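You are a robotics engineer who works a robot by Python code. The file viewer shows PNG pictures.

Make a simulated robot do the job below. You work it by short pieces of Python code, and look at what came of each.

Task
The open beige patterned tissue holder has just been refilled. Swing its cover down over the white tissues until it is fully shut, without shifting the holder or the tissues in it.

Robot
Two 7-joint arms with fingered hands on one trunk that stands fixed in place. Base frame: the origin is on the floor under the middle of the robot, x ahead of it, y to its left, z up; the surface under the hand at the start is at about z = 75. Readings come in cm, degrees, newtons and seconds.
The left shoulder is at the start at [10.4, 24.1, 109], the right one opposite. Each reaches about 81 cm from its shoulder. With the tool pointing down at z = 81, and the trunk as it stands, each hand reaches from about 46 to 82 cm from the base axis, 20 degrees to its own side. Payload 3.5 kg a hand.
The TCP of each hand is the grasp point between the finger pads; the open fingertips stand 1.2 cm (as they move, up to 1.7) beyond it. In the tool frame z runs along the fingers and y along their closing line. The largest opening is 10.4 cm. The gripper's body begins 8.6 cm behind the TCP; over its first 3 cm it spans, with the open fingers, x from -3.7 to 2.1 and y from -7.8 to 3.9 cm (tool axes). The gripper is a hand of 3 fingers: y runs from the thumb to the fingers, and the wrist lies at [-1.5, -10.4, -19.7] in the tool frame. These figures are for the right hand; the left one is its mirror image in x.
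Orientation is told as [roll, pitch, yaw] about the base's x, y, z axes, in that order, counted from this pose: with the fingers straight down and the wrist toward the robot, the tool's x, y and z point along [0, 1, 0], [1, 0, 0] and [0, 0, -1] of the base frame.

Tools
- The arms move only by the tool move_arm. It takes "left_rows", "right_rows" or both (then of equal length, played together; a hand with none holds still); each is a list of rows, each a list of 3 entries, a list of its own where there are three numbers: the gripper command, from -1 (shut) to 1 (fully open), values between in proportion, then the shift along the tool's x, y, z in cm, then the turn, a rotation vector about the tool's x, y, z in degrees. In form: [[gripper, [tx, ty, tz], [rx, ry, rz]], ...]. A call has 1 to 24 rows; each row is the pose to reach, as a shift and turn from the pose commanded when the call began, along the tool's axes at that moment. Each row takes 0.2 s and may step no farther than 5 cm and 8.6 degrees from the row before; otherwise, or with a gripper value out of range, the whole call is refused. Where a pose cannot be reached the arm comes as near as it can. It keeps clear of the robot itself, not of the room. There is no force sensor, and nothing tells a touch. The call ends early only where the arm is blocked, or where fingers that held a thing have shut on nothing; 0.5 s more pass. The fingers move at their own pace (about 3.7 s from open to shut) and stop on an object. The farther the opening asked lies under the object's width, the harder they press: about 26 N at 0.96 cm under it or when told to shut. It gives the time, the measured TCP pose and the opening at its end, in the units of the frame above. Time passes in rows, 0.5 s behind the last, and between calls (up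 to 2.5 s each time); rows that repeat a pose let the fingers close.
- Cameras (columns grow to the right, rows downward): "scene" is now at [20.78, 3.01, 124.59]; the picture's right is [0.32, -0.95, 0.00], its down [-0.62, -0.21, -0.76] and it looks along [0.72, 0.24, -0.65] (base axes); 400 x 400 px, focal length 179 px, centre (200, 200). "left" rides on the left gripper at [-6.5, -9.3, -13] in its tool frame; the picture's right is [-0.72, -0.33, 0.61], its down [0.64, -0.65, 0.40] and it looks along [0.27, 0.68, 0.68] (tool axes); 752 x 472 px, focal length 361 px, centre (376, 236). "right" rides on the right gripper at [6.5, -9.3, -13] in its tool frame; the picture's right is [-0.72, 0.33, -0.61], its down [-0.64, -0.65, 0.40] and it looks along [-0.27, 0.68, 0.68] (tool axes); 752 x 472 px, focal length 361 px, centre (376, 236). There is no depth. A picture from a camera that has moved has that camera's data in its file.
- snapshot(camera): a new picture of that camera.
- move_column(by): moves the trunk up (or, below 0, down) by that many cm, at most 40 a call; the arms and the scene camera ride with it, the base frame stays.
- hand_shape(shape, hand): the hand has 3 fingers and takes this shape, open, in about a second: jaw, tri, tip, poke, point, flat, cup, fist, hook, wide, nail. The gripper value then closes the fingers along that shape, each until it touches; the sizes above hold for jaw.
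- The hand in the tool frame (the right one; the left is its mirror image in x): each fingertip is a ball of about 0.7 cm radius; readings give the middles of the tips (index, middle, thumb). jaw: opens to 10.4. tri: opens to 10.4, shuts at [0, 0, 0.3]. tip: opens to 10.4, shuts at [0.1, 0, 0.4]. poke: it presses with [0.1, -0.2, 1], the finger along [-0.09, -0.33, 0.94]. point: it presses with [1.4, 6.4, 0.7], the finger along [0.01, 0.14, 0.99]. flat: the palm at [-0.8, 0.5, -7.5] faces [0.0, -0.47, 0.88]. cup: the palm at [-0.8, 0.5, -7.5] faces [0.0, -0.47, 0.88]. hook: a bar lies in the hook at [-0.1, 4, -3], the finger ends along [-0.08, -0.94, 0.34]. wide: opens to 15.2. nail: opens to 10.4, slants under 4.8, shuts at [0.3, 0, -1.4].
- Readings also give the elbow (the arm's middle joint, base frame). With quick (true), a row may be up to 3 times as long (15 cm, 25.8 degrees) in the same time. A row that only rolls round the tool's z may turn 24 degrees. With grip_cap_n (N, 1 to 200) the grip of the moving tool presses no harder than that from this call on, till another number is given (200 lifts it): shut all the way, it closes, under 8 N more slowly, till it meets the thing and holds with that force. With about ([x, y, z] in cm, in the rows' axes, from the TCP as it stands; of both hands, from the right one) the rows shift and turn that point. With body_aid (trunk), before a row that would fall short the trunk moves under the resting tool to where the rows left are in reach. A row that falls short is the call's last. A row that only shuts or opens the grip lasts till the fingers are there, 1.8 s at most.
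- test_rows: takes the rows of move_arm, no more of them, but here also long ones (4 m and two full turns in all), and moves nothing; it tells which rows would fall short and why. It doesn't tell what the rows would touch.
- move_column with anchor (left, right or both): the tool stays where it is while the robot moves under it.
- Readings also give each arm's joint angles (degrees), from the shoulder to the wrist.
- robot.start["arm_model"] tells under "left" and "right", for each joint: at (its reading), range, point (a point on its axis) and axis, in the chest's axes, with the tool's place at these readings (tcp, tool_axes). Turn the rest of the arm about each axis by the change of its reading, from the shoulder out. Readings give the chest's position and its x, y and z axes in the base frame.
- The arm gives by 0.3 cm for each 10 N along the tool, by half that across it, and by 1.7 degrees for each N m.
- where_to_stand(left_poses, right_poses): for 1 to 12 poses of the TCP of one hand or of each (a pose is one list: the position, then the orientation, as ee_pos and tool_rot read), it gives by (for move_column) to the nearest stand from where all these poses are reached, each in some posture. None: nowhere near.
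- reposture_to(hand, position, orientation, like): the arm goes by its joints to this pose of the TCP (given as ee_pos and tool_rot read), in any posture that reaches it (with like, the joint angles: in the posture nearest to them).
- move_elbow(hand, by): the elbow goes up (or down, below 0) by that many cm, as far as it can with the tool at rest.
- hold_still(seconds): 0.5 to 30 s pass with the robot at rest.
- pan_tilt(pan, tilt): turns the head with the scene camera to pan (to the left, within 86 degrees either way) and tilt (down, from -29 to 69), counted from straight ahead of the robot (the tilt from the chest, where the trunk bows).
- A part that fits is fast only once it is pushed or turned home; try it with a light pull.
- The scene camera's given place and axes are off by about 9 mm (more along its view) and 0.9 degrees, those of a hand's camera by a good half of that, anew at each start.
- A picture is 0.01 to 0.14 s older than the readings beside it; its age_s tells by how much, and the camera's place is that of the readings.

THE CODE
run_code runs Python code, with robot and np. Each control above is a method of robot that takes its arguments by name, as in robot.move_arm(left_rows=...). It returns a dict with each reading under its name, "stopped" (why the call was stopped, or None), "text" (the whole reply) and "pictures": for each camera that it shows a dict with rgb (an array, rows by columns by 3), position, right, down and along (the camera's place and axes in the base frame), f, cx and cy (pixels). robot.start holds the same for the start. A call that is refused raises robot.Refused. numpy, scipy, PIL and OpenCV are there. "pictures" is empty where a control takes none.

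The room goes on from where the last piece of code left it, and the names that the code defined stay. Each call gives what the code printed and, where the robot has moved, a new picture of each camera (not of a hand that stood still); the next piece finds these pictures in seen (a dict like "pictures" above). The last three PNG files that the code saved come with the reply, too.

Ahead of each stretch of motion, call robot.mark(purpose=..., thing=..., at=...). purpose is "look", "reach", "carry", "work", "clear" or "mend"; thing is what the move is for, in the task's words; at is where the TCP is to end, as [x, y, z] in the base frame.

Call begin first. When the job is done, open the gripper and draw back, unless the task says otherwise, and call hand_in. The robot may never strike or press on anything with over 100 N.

Request:
begin()

```text
The code runs in /workdir/runs/start0.
clock: 0.0
left_ee_pos: [39.02, 37.57, 97.5]
left_tool_rot: [0.0, 0.0, -0.1]
left_width: 10.37
left_shape: jaw
left_fingertips: [[-0.56, 5.83, 0.29], [1.12, 5.92, 0.36], [-0.03, -5.88, 0.17]]
left_joint angles: [9.7, 68.3, 38.9, 140.7, 76.6, -100.0, 35.5]
left_elbow: [12.37, 52.78, 99.68]
right_ee_pos: [57.06, -2.95, 101.46]
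right_tool_rot: [0.0, 0.0, 0.0]
right_width: 10.36
right_shape: jaw
right_fingertips: [[0.67, 5.84, 0.31], [-0.99, 5.96, 0.41], [0.03, -5.87, 0.23]]
right_joint angles: [90.8, 7.1, -49.8, 96.2, 37.8, -115.2, 57.9]
right_elbow: [40.09, -25.45, 104.08]
trunk travel left (down, up): [-18.8, 56.6]
chest position: [8.38, 0.03, 109.46]
chest axes: [[0.9722, -0.0002, -0.2341], [0.0002, 1.0, 0.0], [0.2341, 0.0, 0.9722]]
head pan, tilt: [18.6, 40.8]
at 0 s; pictures: scene, right, left
```

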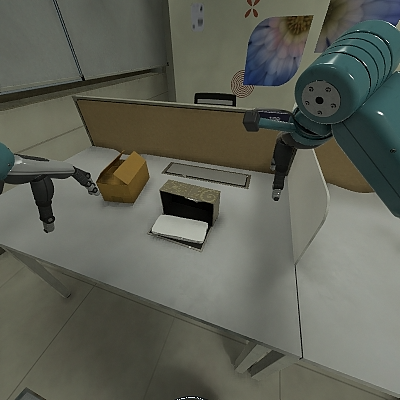

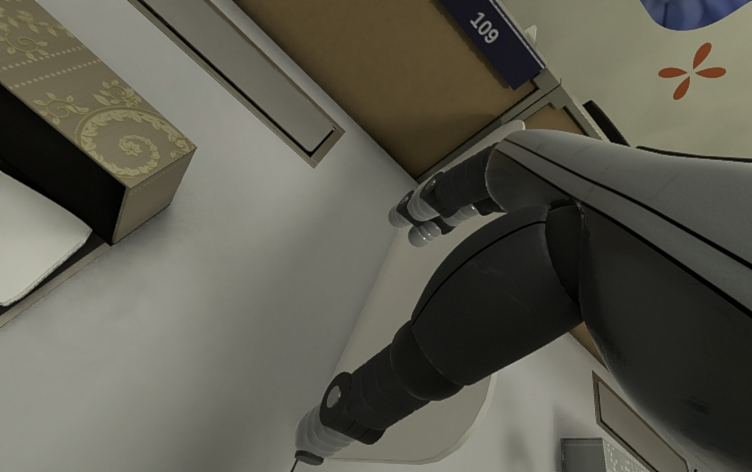

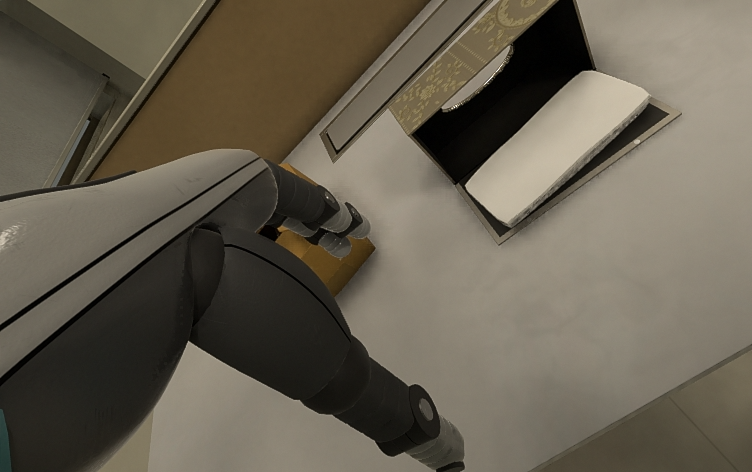

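```python
from PIL import Image
import json
S=robot.start
print(S.keys())
P=S['pictures']
for k,p in P.items():
    print(k,{a:(np.round(b,4).tolist() if a!='rgb' else b.shape) for a,b in p.items()})
def crop(p,box,sc,name):
    im=Image.fromarray(p['rgb']).crop(box)
    im=im.resize((im.width*sc,im.height*sc),Image.BICUBIC); im.save(name)
crop(P['scene'],(135,165,245,265),9,'s.png')
crop(P['left'],(380,0,700,260),3,'l.png')
crop(P['right'],(0,0,260,340),3,'r.png')
print(S['arm_model'])
```

```text
dict_keys(['stopped', 'text', 'clock', 'left_ee_pos', 'left_tool_rot', 'left_width', 'left_shape', 'left_fingertips', 'left_joint angles', 'left_elbow', 'right_ee_pos', 'right_tool_rot', 'right_width', 'right_shape', 'right_fingertips', 'right_joint angles', 'right_elbow', 'trunk travel left (down, up)', 'chest position', 'chest axes', 'head pan, tilt', 'pictures', 'arm_model'])
scene {'position': [20.78, 3.01, 124.59], 'right': [0.3193, -0.9477, 0.0], 'down': [-0.6188, -0.2085, -0.7574], 'along': [0.7178, 0.2418, -0.6529], 'f': 178.9, 'cx': 200.0, 'cy': 200.0, 'age_s': 0.107, 'rgb': (400, 400, 3)}
right {'position': [47.95, 3.76, 114.45], 'right': [0.3262, -0.7193, 0.6133], 'down': [-0.6536, -0.6403, -0.4034], 'along': [0.6829, -0.2692, -0.679], 'f': 360.8, 'cx': 376.0, 'cy': 236.0, 'age_s': 0.107, 'rgb': (472, 752, 3)}
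left {'position': [29.87, 30.97, 110.49], 'right': [-0.3269, -0.7202, -0.6119], 'down': [-0.653, 0.6403, -0.4045], 'along': [0.6831, 0.2674, -0.6796], 'f': 360.8, 'cx': 376.0, 'cy': 236.0, 'age_s': 0.097, 'rgb': (472, 752, 3)}
{'left': {'at': [9.68, 68.33, 38.95, 140.7, 76.58, -99.99, 35.51], 'range': [[-66.0, 170.0], [-23.0, 147.0], [-147.0, 147.0], [2.0, 144.0], [-164.0, 164.0], [-115.0, 115.0], [-172.0, 172.0]], 'point': [[2.0, 17.35, 0.0], [2.0, 24.05, 0.0], [2.56, 32.46, -3.29], [5.79, 52.75, -8.95], [10.74, 49.86, -1.54], [17.84, 39.03, 12.26], [22.09, 39.03, 8.77]], 'axis': [[0.0, -1.0, 0.0], [0.9858, 0.0, 0.1681], [-0.0621, -0.9294, 0.3639], [0.7412, -0.2871, -0.6068], [-0.3754, 0.5721, -0.7292], [-0.3693, -0.8139, -0.4485], [-0.7721, 0.0001, 0.6355]], 'slides': [False, False, False, False, False, False, False], 'tcp': [32.61, 37.51, -4.47], 'tool_axes': [[0.0002, 1.0, 0.0001], [0.9722, -0.0003, 0.2341], [0.2341, 0.0, -0.9722]]}, 'right': {'at': [90.8, 7.1, -49.8, 96.19, 37.77, -115.15, 57.89], 'range': [[-66.0, 170.0], [-23.0, 147.0], [-147.0, 147.0], [2.0, 144.0], [-164.0, 164.0], [-115.0, 115.0], [-172.0, 172.0]], 'point': [[2.0, -17.35, 0.0], [2.0, -24.05, 0.0], [10.98, -25.17, 0.13], [32.17, -25.6, 2.28], [34.83, -18.89, 8.23], [34.41, -4.37, 20.38], [38.66, -4.37, 16.88]], 'axis': [[0.0, -1.0, 0.0], [0.014, 0.0, -0.9999], [0.9922, -0.1235, 0.0139], [-0.0905, -0.6406, 0.7626], [-0.0222, 0.7668, 0.6415], [0.5383, -0.5315, 0.654], [0.772, -0.0002, -0.6356]], 'slides': [False, False, False, False, False, False, False], 'tcp': [49.18, -2.87, 3.65], 'tool_axes': [[0.0001, 1.0, -0.0002], [0.9722, -0.0001, 0.2341], [0.2341, -0.0002, -0.9722]]}}
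at 0 s; pictures: s.png, l.png, r.png
```

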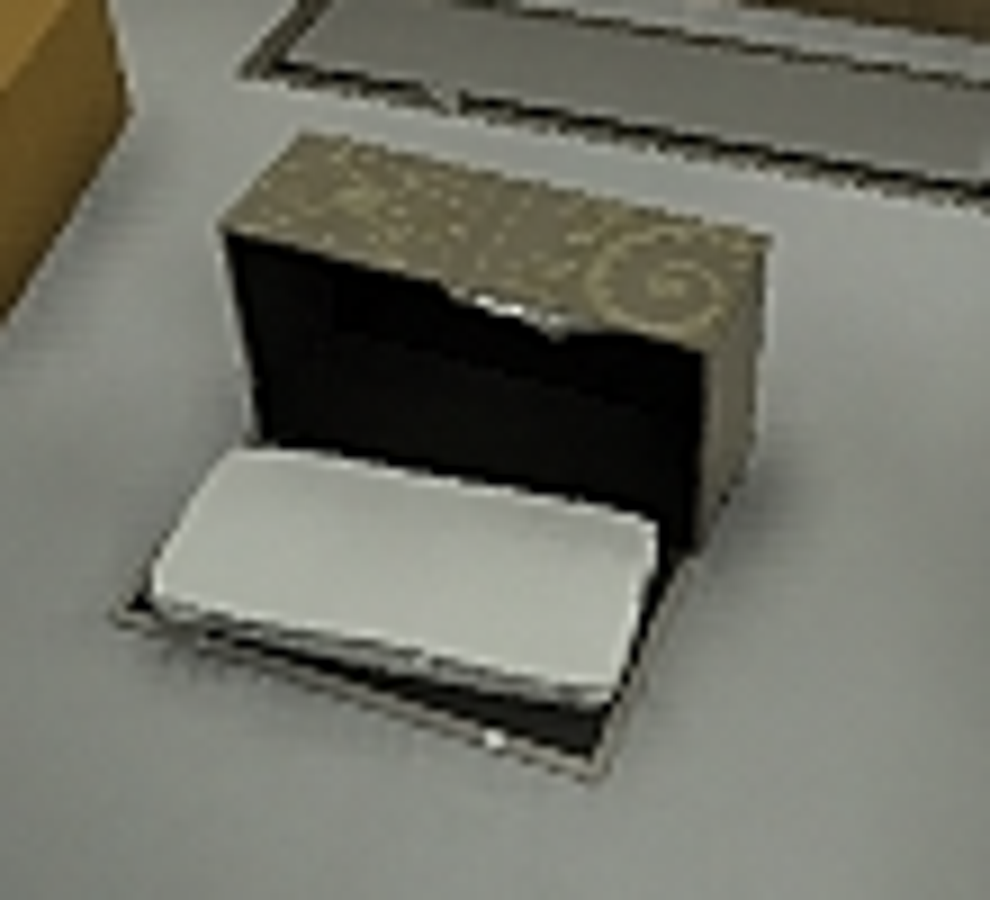

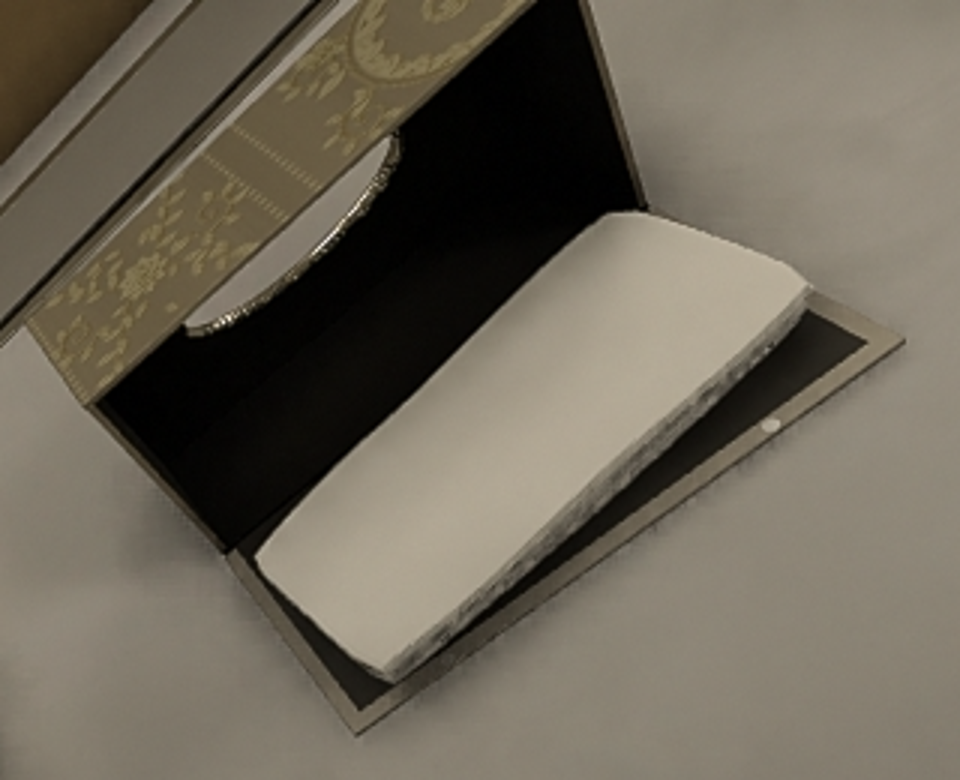

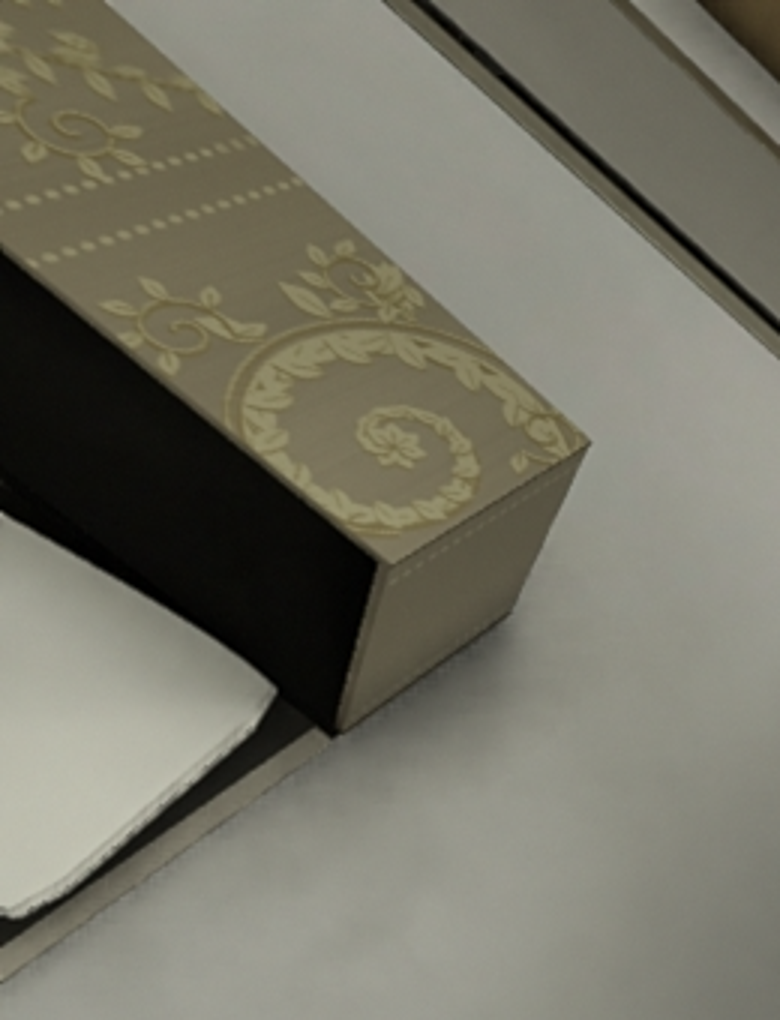

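```python
def ray(p,uv):
    d=np.array(p['along'])+np.array(p['right'])*(uv[0]-p['cx'])/p['f']+np.array(p['down'])*(uv[1]-p['cy'])/p['f']
    return np.array(p['position'],float),d/np.linalg.norm(d)
def tri(obs):
    A=np.zeros((3,3));b=np.zeros(3);R=[]
    for p,uv in obs:
        o,d=ray(p,uv);M=np.eye(3)-np.outer(d,d);A+=M;b+=M@o;R.append((o,M))
    x=np.linalg.solve(A,b)
    return x,[round(np.linalg.norm(M@(x-o)),2) for o,M in R]
def onz(p,uv,z):
    o,d=ray(p,uv);return o+d*(z-o[2])/d[2]
def proj(p,X):
    v=np.array(X)-np.array(p['position']);z=v@np.array(p['along'])
    return np.array([p['cx']+p['f']*(v@np.array(p['right']))/z,p['cy']+p['f']*(v@np.array(p['down']))/z])
s,l,r=P['scene'],P['left'],P['right']
obs={'TFL':[(s,(159.6,190.1)),(l,(408.7,135.3))],
'TBL':[(s,(168.7,179.8)),(l,(388,107.3))],
'TBR':[(s,(220.8,191.3)),(r,(196.7,147.7))],
'TFR':[(s,(213.4,203.8)),(r,(128.7,188))],
'HR':[(s,(212.8,226.8)),(r,(112.3,245.7)),(l,(596,69.3))],
'BFR':[(s,(202,251.4)),(l,(681.7,113.7))],
'BFL':[(s,(147,233.9)),(l,(499,245))]}
for k,o in obs.items():
    x,e=tri(o);print(k,x.round(2),e)
for k,(p,uv) in {'HL':(l,(455.3,185.3)),'BFL':(l,(499,245)),'BFR':(l,(681.7,113.7)),'HRl':(l,(596,69.3)),'HRr':(r,(112.3,245.7)),'BBR':(r,(170.3,204.3))}.items():
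    print(k,onz(p,uv,75.3).round(2))
```

```text
TFL [62.78 31.95 86.41] [np.float64(0.34), np.float64(0.34)]
TBL [69.43 31.69 86.53] [np.float64(0.28), np.float64(0.28)]
TBR [69.85 11.76 86.03] [np.float64(0.13), np.float64(0.13)]
TFR [63.   12.46 85.74] [np.float64(0.21), np.float64(0.21)]
HR [62.39 12.   75.2 ] [np.float64(0.23), np.float64(0.27), np.float64(0.42)]
BFR [50.78 12.58 75.85] [np.float64(0.37), np.float64(0.37)]
BFL [51.42 32.42 76.  ] [np.float64(0.19), np.float64(0.19)]
HL [62.54 31.86 75.3 ]
BFL [51.63 32.45 75.3 ]
BFR [50.68 12.4  75.3 ]
HRl [61.79 11.97 75.3 ]
HRr [62.64 11.99 75.3 ]
BBR [69.8  11.53 75.3 ]
at 0 s; pictures: none, as the robot has not moved
```

```python
from scipy.optimize import least_squares
from scipy.spatial.transform import Rotation as Rot
import cv2
def model(q,th=None):
    hx,hy,hz,yaw,L,D,H,th0=q[:8]
    if th is None: th=th0
    c,s_=np.cos(np.radians(yaw)),np.sin(np.radians(yaw))
    ex=np.array([c,s_,0]);ey=np.array([-s_,c,0]);ez=np.array([0,0,1.])
    t=np.radians(th);u=-np.cos(t)*ex+np.sin(t)*ez;v=np.sin(t)*ex+np.cos(t)*ez
    O=np.array([hx,hy,hz]);m={}
    for n,sg in(('L',1),('R',-1)):
        h=O+sg*L/2*ey
        m['H'+n]=h;m['TF'+n]=h+D*u;m['TB'+n]=h+D*u+H*v;m['BB'+n]=h+H*v;m['BF'+n]=h-D*ex
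    return m
def corr(p,e):
    R=np.array([p['right'],p['down'],p['along']]).T
    R2=R@Rot.from_rotvec(np.radians(e[3:6])).as_matrix()
    o=dict(p);o['position']=np.array(p['position'])+R@e[:3];o['right'],o['down'],o['along']=R2.T
    return o
OBS=[('scene',s,None,{'TFL':(159.6,190.1),'TBL':(168.7,179.8),'TBR':(220.8,191.3),'TFR':(213.4,203.8),'HR':(212.8,226.8),'BFR':(202,251.4),'BFL':(147,233.9)}),
('left',l,None,{'TFL':(408.7,135.3),'TBL':(388,107.3),'HL':(455.3,185.3),'BFL':(499,245),'BFR':(681.7,113.7),'HR':(596,69.3)}),
('right',r,None,{'TFR':(128.7,188),'TBR':(196.7,147.7),'BBR':(170.3,204.3),'HR':(112.3,245.7)})]
CI={'scene':8,'left':14,'right':20}
def fit(OBS):
    def res(q):
        o=[]
        for cam,p,th,d in OBS:
            m=model(q,th);pc=corr(p,q[CI[cam]:CI[cam]+6])
            for k,uv in d.items(): o+=list((proj(pc,m[k])-uv)/0.7)
        o+=list(q[8:11]/0.6)+list(q[11:14]/0.6)
        for i in(14,20): o+=list(q[i:i+3]/0.33)+list(q[i+3:i+6]/0.33)
        o.append((q[2]-75.3)/0.5)
        return np.array(o)
    f=least_squares(res,np.r_[62.4,22,75.3,-2,20,11,7,90,np.zeros(18)])
    sd=np.sqrt(np.diag(np.linalg.inv(f.jac.T@f.jac)))
    print(f.x[:8].round(2),sd[:8].round(2),'cost',round(f.cost,1));print(f.x[8:].reshape(3,6).round(2))
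    return f.x
q=fit(OBS)
for k,v in model(q).items():print(k,v.round(2))
lc=corr(l,q[14:20]);rc=corr(r,q[20:26]);sc=corr(s,q[8:14])
print('tissue BR',tri([(lc,(380+615/3,211/3)),(rc,(277/3,690/3))]))
print('tissue FR',tri([(lc,(380+810/3,287/3)),(sc,(135+615/9,165+690/9))]))
print('tissue FL',tri([(lc,(380+384/3,668/3)),(sc,(135+152/9,165+585/9))]))
print('tissue FL bottom',onz(lc,(380+392/3,685/3),q[2]))
print('table edge',onz(sc,(150,302),75),onz(sc,(300,358),75))
print('cardboard',onz(sc,(133,204),75),onz(sc,(149,177),75))
R0=np.array([[0,1,0],[1,0,0],[0,0,-1.]]).T
def Rtool(rpy): return Rot.from_euler('xyz',rpy,degrees=True).as_matrix()@R0
print(Rtool([0,25,0]).round(2))
for ph in(20,25,30):
    print(ph,robot.where_to_stand(left_poses=[[68.5,22,86.5,0,ph,-2],[68,22,91,0,ph,-2],[52,22,82,0,-35,-2]])['text'])
```

```text
[62.74 22.03 75.27 -2.88 20.11 11.05  7.   89.63] [0.39 0.28 0.39 0.32 0.21 0.13 0.13 0.56] cost 10.5
[[ 0.1   0.2  -0.07  0.    0.12  0.3 ]
 [-0.3  -0.15  0.11  0.21 -0.22  0.22]
 [-0.07  0.26 -0.05  0.18 -0.3  -0.29]]
HL [63.24 32.07 75.27]
TFL [63.17 32.08 86.32]
TBL [70.17 31.73 86.37]
BBL [70.24 31.72 75.32]
BFL [52.21 32.63 75.27]
HR [62.23 11.99 75.27]
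TFR [62.16 11.99 86.32]
TBR [69.15 11.64 86.37]
BBR [69.23 11.64 75.32]
BFR [51.2  12.55 75.27]
tissue BR (array([61.57167034, 13.63940116, 77.22990497]), [np.float64(0.03), np.float64(0.03)])
tissue FR (array([54.02728904, 12.93326259, 76.64626447]), [np.float64(0.05), np.float64(0.05)])
tissue FL (array([52.2219296 , 30.43947643, 77.794619  ]), [np.float64(0.13), np.float64(0.13)])
tissue FL bottom [52.9570286  30.59041904 75.27470695]
table edge [33.27395967 20.62083928 75.        ] [ 33.59051586 -14.73673402  75.        ]
cardboard [64.04921608 46.56815401 75.        ] [83.83724486 50.72366396 75.        ]
[[ 0.    0.91 -0.42]
 [ 1.    0.    0.  ]
 [ 0.   -0.42 -0.91]]
20 by: 0.0
25 by: None
30 by: None
at 0 s; pictures: scene
```

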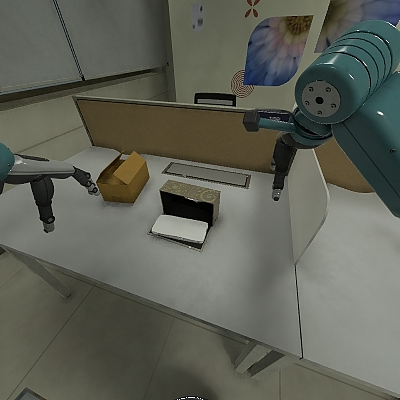

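```python
cmd={'p':np.array(S['left_ee_pos'],float),'R':Rtool(S['left_tool_rot'])}
def mkrows(poses):
    rows=[]
    for p,R,g in poses:
        rows.append([float(g),(cmd['R'].T@(p-cmd['p'])).tolist(),np.degrees(Rot.from_matrix(cmd['R'].T@R).as_rotvec()).tolist()])
    return rows
def go(poses,**k):
    o=robot.move_arm(left_rows=mkrows(poses),**k)
    if o['stopped'] is None: cmd['p'],cmd['R']=poses[-1][0].copy(),poses[-1][1].copy()
    print(o['text']);print('commanded',cmd['p'].round(2));return o
def gof(w): return 2*w/10.4-1
def frame(q,th):
    c,s_=np.cos(np.radians(q[3])),np.sin(np.radians(q[3]))
    ex=np.array([c,s_,0]);ey=np.array([-s_,c,0]);ez=np.array([0,0,1.])
    t=np.radians(th);u=-np.cos(t)*ex+np.sin(t)*ez;v=np.sin(t)*ex+np.cos(t)*ez
    return q[:3]+q[5]*u+q[6]*v,u,v,ey
def pose_f(q,th,phi,w,a,g1=0,tz=0.6):
    C,u,v,ey=frame(q,th);R=Rtool([0,phi,q[3]])
    F=C-a*u+(0.7+g1)*v
    return F-R@np.array([0.28,w/2+0.7,tz]),R,gof(w)
pc,Rc,gc=pose_f(q,90,18,7.0,1.6,g1=0.9)
hover=pc+np.array([0,0,3.5]);print(pc,hover)
ap=[]
N=13
for i in range(1,N+1):
    t=i/N;e=0.5-0.5*np.cos(np.pi*t)
    p=cmd['p']+(hover-cmd['p'])*e;p[2]=cmd['p'][2]+(hover[2]-cmd['p'][2])*e**2
    ap.append((p,Rtool([0,18*e,q[3]*e]),1+(gc-1)*e))
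rest=[(pc,Rc,gc)]+[pose_f(q,th,ph,w,1.6) for th,ph,w in[(80,13,6),(70,8,5),(55,0,3.1),(40,-11,3.1),(20,-26,3.1),(0,-40,3.1)]]
print(robot.test_rows(left_rows=mkrows(ap+rest))['text'])
```

```text
[67.51082231 21.51168004 86.58869895] [67.51082231 21.51168004 90.08869895]
left hand would fall short: row 11, 12, 13, 14 (row 11: joint 1, 2 at its end (1 is at the shoulder); short by 0.6 cm and 0.0 degrees; another posture of the arm reaches the last pose; with body_aid the robot looks for a place from which the rows are in reach)
left fingertips at the last pose, as now bent (base frame): [[55.9, 21.5, 85.4], [56.1, 23.2, 85.4], [46.9, 22.5, 78.0]]
at 0 s; pictures: scene
```

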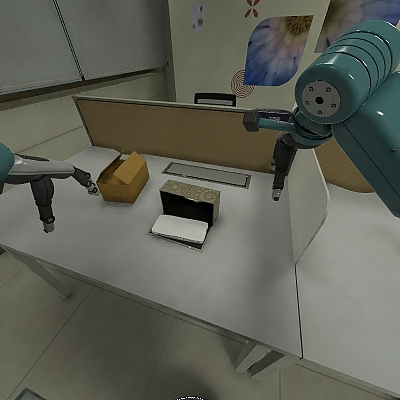

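```python
AM=S['arm_model']['left'];CP=np.array(S['chest position']);CA=np.array(S['chest axes']).T
def fk(j):
    R=np.eye(3);t=np.zeros(3);pts=[]
    for i in range(7):
        a=np.array(AM['axis'][i]);a/=np.linalg.norm(a);p=np.array(AM['point'][i])
        pts.append(CP+CA@(R@p+t))
        Ri=Rot.from_rotvec(a*np.radians(j[i]-AM['at'][i])).as_matrix()
        t=R@(p-Ri@p)+t;R=R@Ri
    return CP+CA@(R@np.array(AM['tcp'])+t),CA@R@np.array(AM['tool_axes']).T,pts
rng=np.array(AM['range'])
def ik(p,R,j0,w=0.003):
    def res(j):
        a,b,_=fk(j);return np.r_[a-p,np.degrees(Rot.from_matrix(R.T@b).as_rotvec())*0.5,w*(j-j0)]
    f=least_squares(res,np.clip(j0,rng[:,0]+1,rng[:,1]-1),bounds=(rng[:,0],rng[:,1]));return f.x,np.linalg.norm(f.fun[:6])
j=np.array(AM['at']);print(fk(j)[0])
for p,R,g in ap+rest:
    j,e=ik(p,R,j);print(j.round(0),round(e,2),fk(j)[2][3].round(0),fk(j)[2][5].round(0))
def approach(hover,ph,gc,N=13,kp=1,ky=1,kz=2):
    ap=[]
    for i in range(1,N+1):
        t=i/N;e=0.5-0.5*np.cos(np.pi*t)
        p=cmd['p']+(hover-cmd['p'])*np.array([e,e**ky,e**kz])
        ap.append((p,Rtool([0,ph*e**kp,q[3]*e]),1+(gc-1)*e))
    return ap
for kp,ky,kz in[(3,1,1),(3,0.7,1),(2,1,1),(4,0.7,0.7)]:
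    print(kp,ky,kz,robot.test_rows(left_rows=mkrows(approach(hover,18,gc,13,kp,ky,kz)+rest))['text'])
```

```text
[39.044517 37.533478 97.480265]
[ 10.  70.  37. 140.  77. -99.  36.] 0.0 [ 12.  53. 100.] [ 29.  39. 117.]
[ 11.  75.  32. 138.  77. -94.  39.] 0.0 [ 13.  54. 103.] [ 31.  38. 117.]
[  9.  87.  27. 135.  79. -83.  44.] 0.0 [ 13.  54. 108.] [ 33.  37. 118.]
[ -1. 101.  28. 131.  83. -70.  48.] 0.0 [ 15.  53. 115.] [ 36.  36. 118.]
[-11. 113.  32. 124.  86. -61.  50.] 0.0 [ 18.  51. 120.] [ 40.  34. 117.]
[-20. 122.  36. 116.  91. -56.  50.] 0.0 [ 22.  49. 122.] [ 44.  32. 117.]
[-28. 131.  39. 107.  95. -53.  48.] 0.0 [ 26.  46. 123.] [ 48.  30. 116.]
[-35. 138.  43.  97. 100. -53.  44.] 0.0 [ 30.  43. 123.] [ 52.  28. 116.]
[-42. 144.  46.  87. 105. -53.  40.] 0.0 [ 33.  40. 122.] [ 56.  27. 115.]
[-52. 147.  56.  76. 102. -59.  36.] 0.0 [ 35.  39. 119.] [ 59.  25. 114.]
[-66. 147.  79.  69.  89. -71.  35.] 0.46 [ 37.  38. 113.] [ 61.  24. 113.]
[-66. 147.  77.  69.  90. -68.  35.] 1.8 [ 37.  38. 113.] [ 61.  25. 112.]
[-66. 147.  77.  69.  90. -68.  35.] 2.25 [ 37.  38. 113.] [ 61.  25. 112.]
[-66. 147.  70.  71.  91. -61.  36.] 2.53 [ 37.  38. 113.] [ 61.  25. 109.]
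[-64. 146.  69.  76.  87. -60.  42.] 0.0 [ 37.  39. 114.] [ 60.  23. 109.]
[-62. 141.  68.  88.  79. -58.  51.] 0.0 [ 35.  41. 114.] [ 56.  24. 109.]
[-62. 134.  68. 103.  64. -56.  65.] 0.0 [ 33.  44. 114.] [ 51.  24. 108.]
[-66. 125.  69. 120.  40. -59.  81.] 0.0 [ 30.  47. 112.] [ 44.  24. 105.]
[-66. 122.  53. 134.   4. -66. 106.] 0.0 [ 28.  49. 111.] [36. 25. 98.]
[-66. 136.  27. 135. -25. -89. 133.] 0.0 [ 33.  44. 111.] [31. 25. 90.]
3 1 1 left hand would fall short: row 12, 13, 14 (row 12: joint 1, 2 at its end (1 is at the shoulder); short by 1.5 cm and 2.0 degrees; another posture of the arm reaches the last pose; with body_aid the robot looks for a place from which the rows are in reach)
left fingertips at the last pose, as now bent (base frame): [[55.9, 21.5, 85.4], [56.1, 23.2, 85.4], [46.9, 22.5, 78.0]]
3 0.7 1 left hand would fall short: row 12, 13, 14 (row 12: joint 1, 2 at its end (1 is at the shoulder); short by 1.5 cm and 2.0 degrees; another posture of the arm reaches the last pose; with body_aid the robot looks for a place from which the rows are in reach)
left fingertips at the last pose, as now bent (base frame): [[55.9, 21.5, 85.4], [56.1, 23.2, 85.4], [46.9, 22.5, 78.0]]
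2 1 1 left hand would fall short: row 11, 12, 13, 14 (row 11: joint 1, 2 at its end (1 is at the shoulder); short by 0.3 cm and 0.0 degrees; another posture of the arm reaches the last pose; with body_aid the robot looks for a place from which the rows are in reach)
left fingertips at the last pose, as now bent (base frame): [[55.9, 21.5, 85.4], [56.1, 23.2, 85.4], [46.9, 22.5, 78.0]]
4 0.7 0.7 left hand would fall short: row 12, 13, 14 (row 12: joint 1, 2 at its end (1 is at the shoulder); short by 1.3 cm and 3.0 degrees; another posture of the arm reaches the last pose; with body_aid the robot looks for a place from which the rows are in reach)
left fingertips at the last pose, as now bent (base frame): [[55.9, 21.5, 85.4], [56.1, 23.2, 85.4], [46.9, 22.5, 78.0]]
at 0 s; pictures: scene
```

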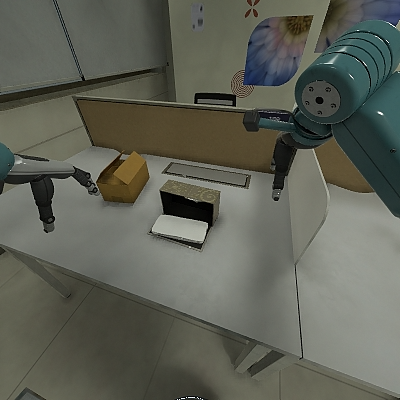

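```python
j0=np.array(AM['at'])
for seed in([70,20,-30,65,90,-90,10],[85,28,-60,65,70,-90,30],[100,28,-85,65,80,-80,30],[65,5,0,65,20,-110,10]):
    j,e=ik(hover,Rc,np.array(seed,float));print('sol',j.round(0),round(e,2),'elbow',fk(j)[2][3].round(0))
    print('  path',[fk(j0+(j-j0)*t)[0].round(0).tolist() for t in np.linspace(0,1,9)])
    print('  zaxis',[fk(j0+(j-j0)*t)[1][:,2].round(1).tolist() for t in np.linspace(0,1,5)])
    for p,R,g in rest:
        j,e=ik(p,R,j);print('    ',j.round(0),round(e,2),fk(j)[2][3].round(0))
```

```text
sol [ 90.  21. -51.  58.  52. -92.  22.] 0.0 elbow [ 39.  33. 104.]
  path [[39.0, 38.0, 97.0], [43.0, 38.0, 96.0], [47.0, 38.0, 94.0], [51.0, 36.0, 92.0], [55.0, 33.0, 90.0], [59.0, 29.0, 88.0], [62.0, 25.0, 88.0], [65.0, 23.0, 88.0], [68.0, 22.0, 90.0]]
  zaxis [[-0.0, -0.0, -1.0], [-0.1, -0.3, -1.0], [-0.2, -0.4, -0.9], [-0.3, -0.3, -0.9], [-0.3, 0.0, -1.0]]
     [ 86.  22. -52.  58.  51. -89.  23.] 0.0 [ 38.  33. 102.]
     [ 81.  29. -51.  76.  50. -90.  30.] 0.0 [ 36.  37. 100.]
     [ 78.  34. -49.  88.  48. -89.  35.] 0.0 [35. 39. 99.]
     [ 72.  40. -48. 103.  43. -86.  42.] 0.0 [32. 42. 98.]
     [ 62.  48. -47. 120.  32. -80.  51.] 0.0 [28. 45. 96.]
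     [ 44.  56. -47. 134.   6. -70.  64.] 0.0 [21. 48. 94.]
     [ 26.  58. -50. 135. -30. -60.  82.] 0.0 [16. 49. 92.]
sol [ 95.  24. -63.  58.  62. -88.  25.] 0.0 elbow [ 39.  34. 106.]
  path [[39.0, 38.0, 97.0], [43.0, 37.0, 96.0], [47.0, 36.0, 94.0], [51.0, 34.0, 92.0], [55.0, 30.0, 90.0], [58.0, 26.0, 88.0], [61.0, 23.0, 88.0], [64.0, 21.0, 88.0], [68.0, 22.0, 90.0]]
  zaxis [[-0.0, -0.0, -1.0], [-0.1, -0.3, -0.9], [-0.2, -0.4, -0.9], [-0.3, -0.3, -0.9], [-0.3, 0.0, -1.0]]
     [ 91.  25. -64.  58.  61. -84.  26.] 0.0 [ 38.  34. 104.]
     [ 88.  33. -63.  76.  59. -84.  34.] 0.0 [ 36.  38. 103.]
     [ 85.  38. -62.  88.  56. -83.  40.] 0.0 [ 35.  41. 102.]
     [ 81.  45. -61. 103.  49. -80.  48.] 0.0 [ 32.  44. 101.]
     [ 73.  53. -61. 120.  35. -75.  59.] 0.0 [ 28.  47. 100.]
     [ 58.  61. -63. 134.   6. -69.  74.] 0.0 [23. 49. 98.]
     [ 42.  63. -69. 135. -31. -66.  91.] 0.0 [19. 50. 95.]
sol [104.  27. -84.  58.  78. -79.  29.] 0.0 elbow [ 39.  35. 110.]
  path [[39.0, 38.0, 97.0], [43.0, 36.0, 95.0], [47.0, 33.0, 93.0], [50.0, 29.0, 91.0], [54.0, 25.0, 90.0], [57.0, 21.0, 88.0], [60.0, 19.0, 87.0], [63.0, 19.0, 88.0], [68.0, 22.0, 90.0]]
  zaxis [[-0.0, -0.0, -1.0], [-0.1, -0.3, -0.9], [-0.3, -0.4, -0.8], [-0.4, -0.3, -0.9], [-0.3, 0.0, -1.0]]
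     [101.  27. -85.  58.  77. -75.  29.] 0.0 [ 38.  35. 108.]
     [101.  36. -85.  76.  72. -74.  39.] 0.0 [ 37.  39. 108.]
     [100.  41. -85.  88.  67. -72.  46.] 0.0 [ 35.  42. 108.]
     [ 98.  48. -85. 103.  56. -69.  56.] 0.0 [ 32.  45. 107.]
     [ 92.  57. -85. 120.  38. -68.  69.] 0.0 [ 29.  48. 106.]
     [ 80.  64. -88. 134.   5. -68.  86.] 0.0 [ 25.  50. 103.]
     [ 65.  65. -95. 135. -31. -71. 101.] 0.0 [22. 50. 99.]
sol [  80.    4.  -10.   58.   12. -104.    4.] 0.0 elbow [39. 26. 99.]
  path [[39.0, 38.0, 97.0], [43.0, 41.0, 97.0], [47.0, 43.0, 95.0], [52.0, 44.0, 92.0], [56.0, 42.0, 90.0], [60.0, 38.0, 88.0], [63.0, 32.0, 87.0], [66.0, 27.0, 88.0], [68.0, 22.0, 90.0]]
  zaxis [[-0.0, -0.0, -1.0], [0.1, -0.2, -1.0], [-0.0, -0.3, -0.9], [-0.2, -0.3, -0.9], [-0.3, 0.0, -1.0]]
     [  76.    5.  -11.   58.   12. -100.    4.] 0.0 [38. 26. 97.]
     [  68.    6.  -10.   76.   12. -105.    6.] 0.0 [36. 27. 94.]
     [  62.    7.   -9.   88.   12. -106.    7.] 0.0 [35. 27. 91.]
     [  54.    9.   -8.  103.   11. -104.    8.] 0.0 [32. 28. 88.]
     [ 40.  10.  -6. 120.   9. -97.   9.] 0.0 [26. 29. 84.]
     [ 19.  11.  -5. 134.   5. -76.   9.] 0.0 [16. 30. 80.]
     [ -2.   9.  -3. 135.  -1. -42.   9.] 0.0 [ 5. 29. 80.]
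at 0 s; pictures: none, as the robot has not moved
```

```python
for wp,ph in(([59,24,95.5],8),([61,23,96],10),([56,26,95],6)):
    wp=np.array(wp,float);Rw=Rtool([0,ph,-2])
    j,e=ik(wp,Rw,np.array([88,38,-50,90,55,-98,35.]));print('sol',j.round(1),round(e,2),'elbow',fk(j)[2][3].round(0))
    tips=[]
    for t in np.linspace(0,1,9):
        a,b,_=fk(j0+(j-j0)*t);tips.append((a+b@np.array([0,6,1.1])).round(0).tolist())
    print('  finger path',tips)
    for p,R,g in [(hover,Rc,gc)]+rest:
        j,e=ik(p,R,j);print('    ',j.round(0),round(e,2),fk(j)[2][3].round(0))
```

```text
sol [ 84.3  41.6 -47.9  99.7  57.7 -99.2  40.3] 0.0 elbow [ 34.  43. 103.]
  finger path [[45.0, 38.0, 96.0], [47.0, 37.0, 95.0], [50.0, 36.0, 94.0], [53.0, 34.0, 93.0], [55.0, 32.0, 93.0], [58.0, 29.0, 92.0], [60.0, 27.0, 92.0], [63.0, 25.0, 93.0], [65.0, 24.0, 94.0]]
     [ 91.  22. -54.  58.  55. -91.  23.] 0.0 [ 39.  33. 104.]
     [ 88.  23. -55.  58.  54. -88.  24.] 0.0 [ 38.  34. 103.]
     [ 83.  30. -54.  76.  52. -89.  31.] 0.0 [ 36.  37. 101.]
     [ 79.  35. -53.  88.  50. -88.  37.] 0.0 [ 35.  39. 100.]
     [ 74.  41. -51. 103.  45. -85.  44.] 0.0 [32. 42. 99.]
     [ 64.  50. -50. 120.  33. -79.  53.] 0.0 [28. 46. 97.]
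     [ 48.  58. -51. 134.   6. -70.  67.] 0.0 [22. 48. 95.]
     [ 30.  60. -55. 135. -31. -62.  85.] 0.0 [17. 49. 93.]
sol [ 87.5  36.8 -49.3  91.4  57.3 -99.8  37.6] 0.0 elbow [ 35.  40. 104.]
  finger path [[45.0, 38.0, 96.0], [48.0, 37.0, 95.0], [51.0, 36.0, 94.0], [53.0, 34.0, 93.0], [56.0, 32.0, 92.0], [59.0, 29.0, 92.0], [62.0, 26.0, 92.0], [64.0, 24.0, 93.0], [67.0, 23.0, 94.0]]
     [ 91.  22. -54.  58.  55. -91.  23.] 0.0 [ 39.  33. 104.]
     [ 88.  23. -55.  58.  54. -88.  24.] 0.0 [ 38.  34. 103.]
     [ 83.  30. -54.  76.  52. -89.  31.] 0.0 [ 36.  37. 101.]
     [ 79.  35. -53.  88.  50. -88.  37.] 0.0 [ 35.  39. 100.]
     [ 74.  41. -51. 103.  45. -85.  44.] 0.0 [32. 42. 99.]
     [ 64.  50. -50. 120.  33. -79.  53.] 0.0 [28. 46. 97.]
     [ 48.  58. -51. 134.   6. -70.  67.] 0.0 [22. 48. 95.]
     [ 30.  60. -55. 135. -31. -62.  85.] 0.0 [17. 49. 93.]
sol [ 80.1  49.1 -45.6 109.6  59.5 -97.8  43. ] 0.0 elbow [ 31.  46. 102.]
  finger path [[45.0, 38.0, 96.0], [47.0, 37.0, 95.0], [49.0, 36.0, 95.0], [51.0, 34.0, 94.0], [54.0, 32.0, 93.0], [56.0, 30.0, 93.0], [58.0, 28.0, 93.0], [60.0, 27.0, 93.0], [62.0, 26.0, 93.0]]
     [ 91.  22. -55.  58.  55. -91.  23.] 0.0 [ 39.  33. 104.]
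     [ 88.  23. -55.  58.  54. -88.  24.] 0.0 [ 38.  34. 103.]
     [ 83.  30. -54.  76.  53. -89.  31.] 0.0 [ 36.  37. 101.]
     [ 80.  35. -53.  88.  50. -88.  37.] 0.0 [ 35.  39. 100.]
     [ 74.  42. -52. 103.  45. -85.  44.] 0.0 [32. 42. 99.]
     [ 65.  50. -51. 120.  33. -79.  53.] 0.0 [28. 46. 97.]
     [ 48.  58. -52. 134.   6. -70.  67.] 0.0 [22. 48. 95.]
     [ 31.  60. -56. 135. -31. -62.  85.] 0.0 [17. 49. 93.]
at 0 s; pictures: none, as the robot has not moved
```

```python
robot.mark(purpose="reach",thing="cover of the tissue holder",at=pc.round(1).tolist())
o=robot.reposture_to(hand="left",position=[59,24,95.5],orientation=[0,8,-2],like=[84.3,41.6,-47.9,99.7,57.7,-99.2,40.3])
print(o['text'])
cmd['p']=np.array([59,24,95.5]);cmd['R']=Rtool([0,8,-2])
```

```text
clock: 2.9
left_ee_pos: [59.06, 24.06, 95.44]
left_tool_rot: [0.1, 8.0, -2.0]
left_width: 10.37
left_shape: jaw
left_fingertips: [[-0.56, 5.83, 0.29], [1.12, 5.92, 0.36], [-0.03, -5.88, 0.17]]
left_joint angles: [85.0, 42.0, -48.9, 99.7, 58.3, -98.7, 40.6]
left_elbow: [33.44, 42.42, 103.14]
right_ee_pos: [57.07, -2.95, 101.44]
right_tool_rot: [0.0, 0.0, 0.0]
right_width: 10.36
right_shape: jaw
right_fingertips: [[0.67, 5.84, 0.31], [-0.99, 5.96, 0.41], [0.03, -5.87, 0.23]]
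right_joint angles: [90.8, 7.1, -49.8, 96.2, 37.8, -115.2, 57.9]
right_elbow: [40.09, -25.45, 104.08]
trunk travel left (down, up): [-18.8, 56.6]
chest position: [8.39, 0.03, 109.46]
chest axes: [[0.9722, 0.0, -0.2342], [0.0, 1.0, 0.0], [0.2342, 0.0, 0.9722]]
head pan, tilt: [18.6, 40.8]
at 3 s; pictures: scene, left
```

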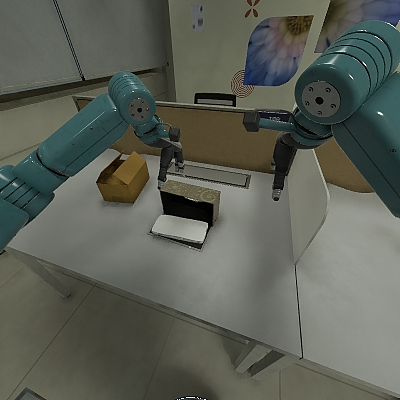

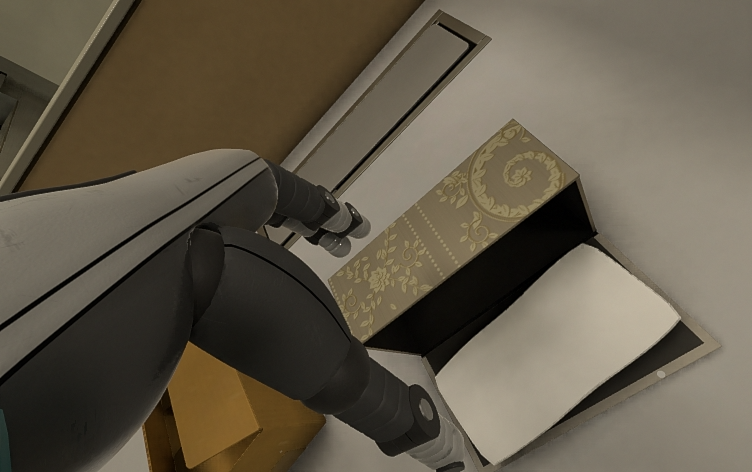

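```python
l2=seen['left'];s2=seen['scene']
OBS.append(('left',l2,None,{'TBR':(513.5,118.5),'TFR':(579.5,175),'HR':(598,233.5),'BFR':(721,345),'TBL':(328,280),'HL':(423,357.5)}))
q=fit(OBS)
for k,v in model(q).items():print(k,v.round(2))
def overlay(p,cam,th,box,scl,name,extra=[]):
    pc_=corr(p,q[CI[cam]:CI[cam]+6]);m=model(q,th)
    im=np.array(Image.fromarray(p['rgb']).crop(box).resize(((box[2]-box[0])*scl,(box[3]-box[1])*scl),Image.BICUBIC))
    for X in list(m.values())+extra:
        uv=(proj(pc_,X)-box[:2])*scl;cv2.circle(im,tuple(int(a) for a in uv),4,(255,0,0),1)
    Image.fromarray(im).save(name)
def tips(o): return [np.array(o['left_ee_pos'])+Rtool(o['left_tool_rot'])@np.array(t) for t in o['left_fingertips']]
overlay(l2,'left',None,(300,90,752,472),3,'l.png',tips(o))
overlay(s2,'scene',None,(135,145,245,265),8,'s.png',tips(o))
lc=corr(l,q[14:20]);l2c=corr(l2,q[14:20])
print('tissue FR',tri([(lc,(380+810/3,287/3)),(l2c,(681,317))]))
print('tissue BL',tri([(lc,(380+256/3,557/3)),(l2c,(436,378))]))
print('tissue FL',tri([(lc,(380+384/3,668/3)),(l2c,(493,465))]))
print('tissue BR',tri([(lc,(380+608/3,212/3)),(l2c,(583,243))]))
```

```text
[62.8  22.04 75.07 -3.06 20.2  11.12  7.02 90.19] [0.24 0.25 0.21 0.16 0.06 0.05 0.06 0.32] cost 18.7
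[[ 0.11  0.2  -0.2  -0.06  0.16  0.43]
 [-0.29  0.08 -0.    0.38 -0.32  0.33]
 [ 0.08  0.2   0.02 -0.06 -0.46 -0.28]]
HL [63.34 32.13 75.07]
TFL [63.37 32.13 86.19]
TBL [70.38 31.75 86.17]
BBL [70.35 31.75 75.05]
BFL [52.23 32.72 75.07]
HR [62.26 11.95 75.07]
TFR [62.29 11.95 86.19]
TBR [69.3  11.58 86.17]
BBR [69.27 11.58 75.05]
BFR [51.15 12.55 75.07]
tissue FR (array([53.68224718, 13.09927429, 76.80827392]), [np.float64(0.02), np.float64(0.02)])
tissue BL (array([60.42589823, 31.20924885, 76.98997726]), [np.float64(0.01), np.float64(0.01)])
tissue FL (array([52.46609473, 30.60599324, 77.131214  ]), [np.float64(0.1), np.float64(0.1)])
tissue BR (array([61.72182552, 13.73574658, 77.09185377]), [np.float64(0.01), np.float64(0.01)])
at 3 s; pictures: l.png, s.png
```

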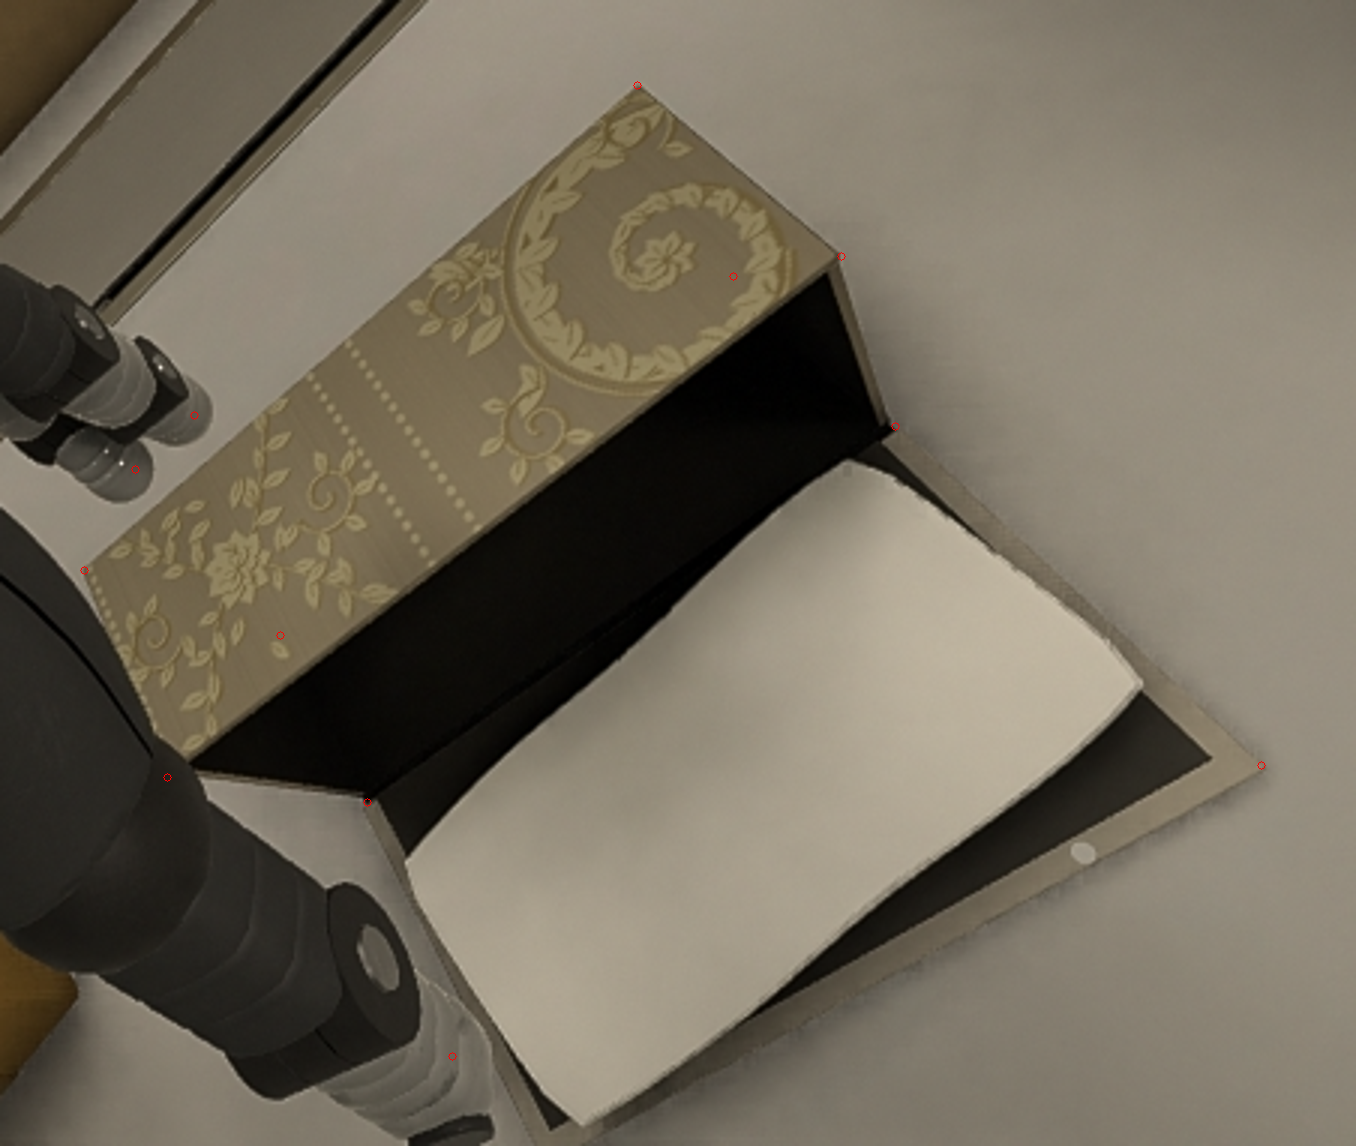

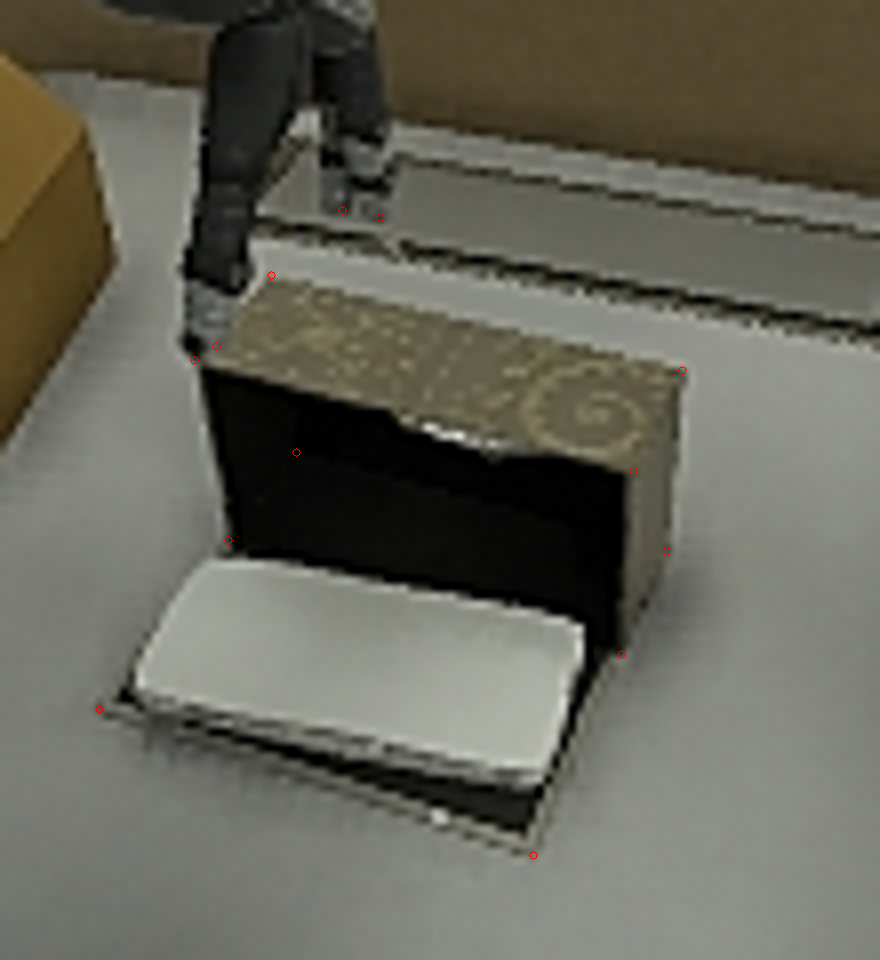

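```python
TIP=[('left',l2,tips(o)[0],(360.7,227.7)),('left',l2,tips(o)[1],(340.7,247))]
def fit(OBS):
    def res(q):
        o=[]
        for cam,p,th,d in OBS:
            m=model(q,th);pc=corr(p,q[CI[cam]:CI[cam]+6])
            for k,uv in d.items(): o+=list((proj(pc,m[k])-uv)/0.7)
        for cam,p,X,uv in TIP: o+=list((proj(corr(p,q[CI[cam]:CI[cam]+6]),X)-uv)/1.5)
        o+=list(q[8:11]/0.6)+list(q[11:14]/0.6)
        for i in(14,20): o+=list(q[i:i+3]/0.33)+list(q[i+3:i+6]/0.33)
        o.append((q[2]-75.3)/0.5)
        return np.array(o)
    f=least_squares(res,np.r_[62.4,22,75.3,-2,20,11,7,90,np.zeros(18)])
    print(f.x[:8].round(2),'cost',round(f.cost,1));print(f.x[8:].reshape(3,6).round(2))
    return f.x
q=fit(OBS)
pc,Rc,gc=pose_f(q,90,18,7.0,1.7,g1=0.6)
p0=cmd['p'].copy();c1=np.array([pc[0]+0.8,pc[1],94.]);c2=pc+np.array([0.9,0,4.])
ap=[];N=11
for i in range(1,N+1):
    e=0.5-0.5*np.cos(np.pi*i/N)
    p=(1-e)**3*p0+3*e*(1-e)**2*c1+3*e*e*(1-e)*c2+e**3*pc
    ap.append((p,Rtool([0,8+10*e,-2+(q[3]+2)*e]),1+(gc-1)*min(1,i/(N-1))))
    w=(ap[-1][2]+1)*5.2
    print(p.round(1),(p+ap[-1][1]@[0,w/2+.7,.6]).round(1),(p+ap[-1][1]@[0,-w/2-.7,.5]).round(1))
rest=[pose_f(q,th,ph,w,1.7) for th,ph,w in[(80,13,6),(70,8,5),(55,0,3.1),(40,-11,3.1),(20,-26,3.1),(0,-40,3.1)]]
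t=robot.test_rows(left_rows=mkrows(ap+rest))['text'];print(t)
if 'would fall short' not in t:
    robot.mark(purpose="reach",thing="cover of the tissue holder",at=pc.round(1).tolist())
    o=go(ap)
    r3=robot.snapshot(camera='right')['pictures']['right'];Image.fromarray(r3['rgb']).save('r.png')
```

```text
[62.7  21.88 74.95 -3.07 20.18 11.11  7.01 90.21] cost 19.5
[[ 0.16  0.29 -0.19 -0.15  0.21  0.43]
 [-0.07  0.09  0.02  0.4  -0.3   0.34]
 [ 0.07  0.37  0.09 -0.12 -0.46 -0.31]]
[59.5 23.8 95.4] [65.1 23.6 94. ] [53.8 24.  95.7]
[61.  23.4 95.1] [66.4 23.2 93.7] [55.4 23.6 95.5]
[62.9 22.9 94.5] [68.1 22.7 93. ] [57.5 23.1 94.9]
[64.8 22.3 93.7] [69.8 22.1 92.1] [59.6 22.5 94.2]
[66.3 21.9 92.5] [71.1 21.6 90.8] [61.2 22.1 93.1]
[67.2 21.6 91.1] [71.8 21.4 89.3] [62.3 21.8 91.8]
[67.5 21.4 89.6] [71.9 21.2 87.8] [62.8 21.7 90.4]
[67.5 21.4 88.3] [71.7 21.2 86.4] [63.  21.6 89.1]
[67.4 21.4 87.2] [71.4 21.2 85.3] [63.1 21.6 88. ]
[67.2 21.4 86.5] [71.  21.2 84.6] [63.1 21.6 87.3]
[67.2 21.4 86.2] [71.  21.2 84.4] [63.  21.6 87.1]
every row is in reach
left fingertips at the last pose, as now bent (base frame): [[55.8, 21.4, 85.2], [56.0, 23.1, 85.2], [46.8, 22.5, 77.7]]
clock: 5.5
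left_ee_pos: [67.19, 21.28, 86.16]
left_tool_rot: [-0.1, 17.6, -3.1]
left_width: 7.29
left_shape: jaw
left_fingertips: [[-0.64, 4.19, 0.44], [1.11, 4.18, 0.42], [0.05, -4.27, 0.28]]
left_joint angles: [86.4, 23.4, -54.8, 60.8, 53.5, -87.9, 24.5]
left_elbow: [38.25, 33.62, 101.68]
right_ee_pos: [57.06, -2.94, 101.46]
right_tool_rot: [0.0, 0.0, 0.0]
right_width: 10.36
right_shape: jaw
right_fingertips: [[0.67, 5.84, 0.31], [-0.99, 5.96, 0.41], [0.03, -5.87, 0.23]]
right_joint angles: [90.8, 7.1, -49.8, 96.2, 37.8, -115.2, 57.9]
right_elbow: [40.09, -25.45, 104.08]
left joints allow a turn about the tool's z of: [40.0, -60.0]
trunk travel left (down, up): [-18.8, 56.6]
chest position: [8.37, 0.03, 109.47]
chest axes: [[0.9722, 0.0, -0.234], [0.0, 1.0, 0.0], [0.234, 0.0, 0.9722]]
head pan, tilt: [18.6, 40.8]
commanded [67.18 21.36 86.23]
at 6 s; pictures: scene, left, r.png
```

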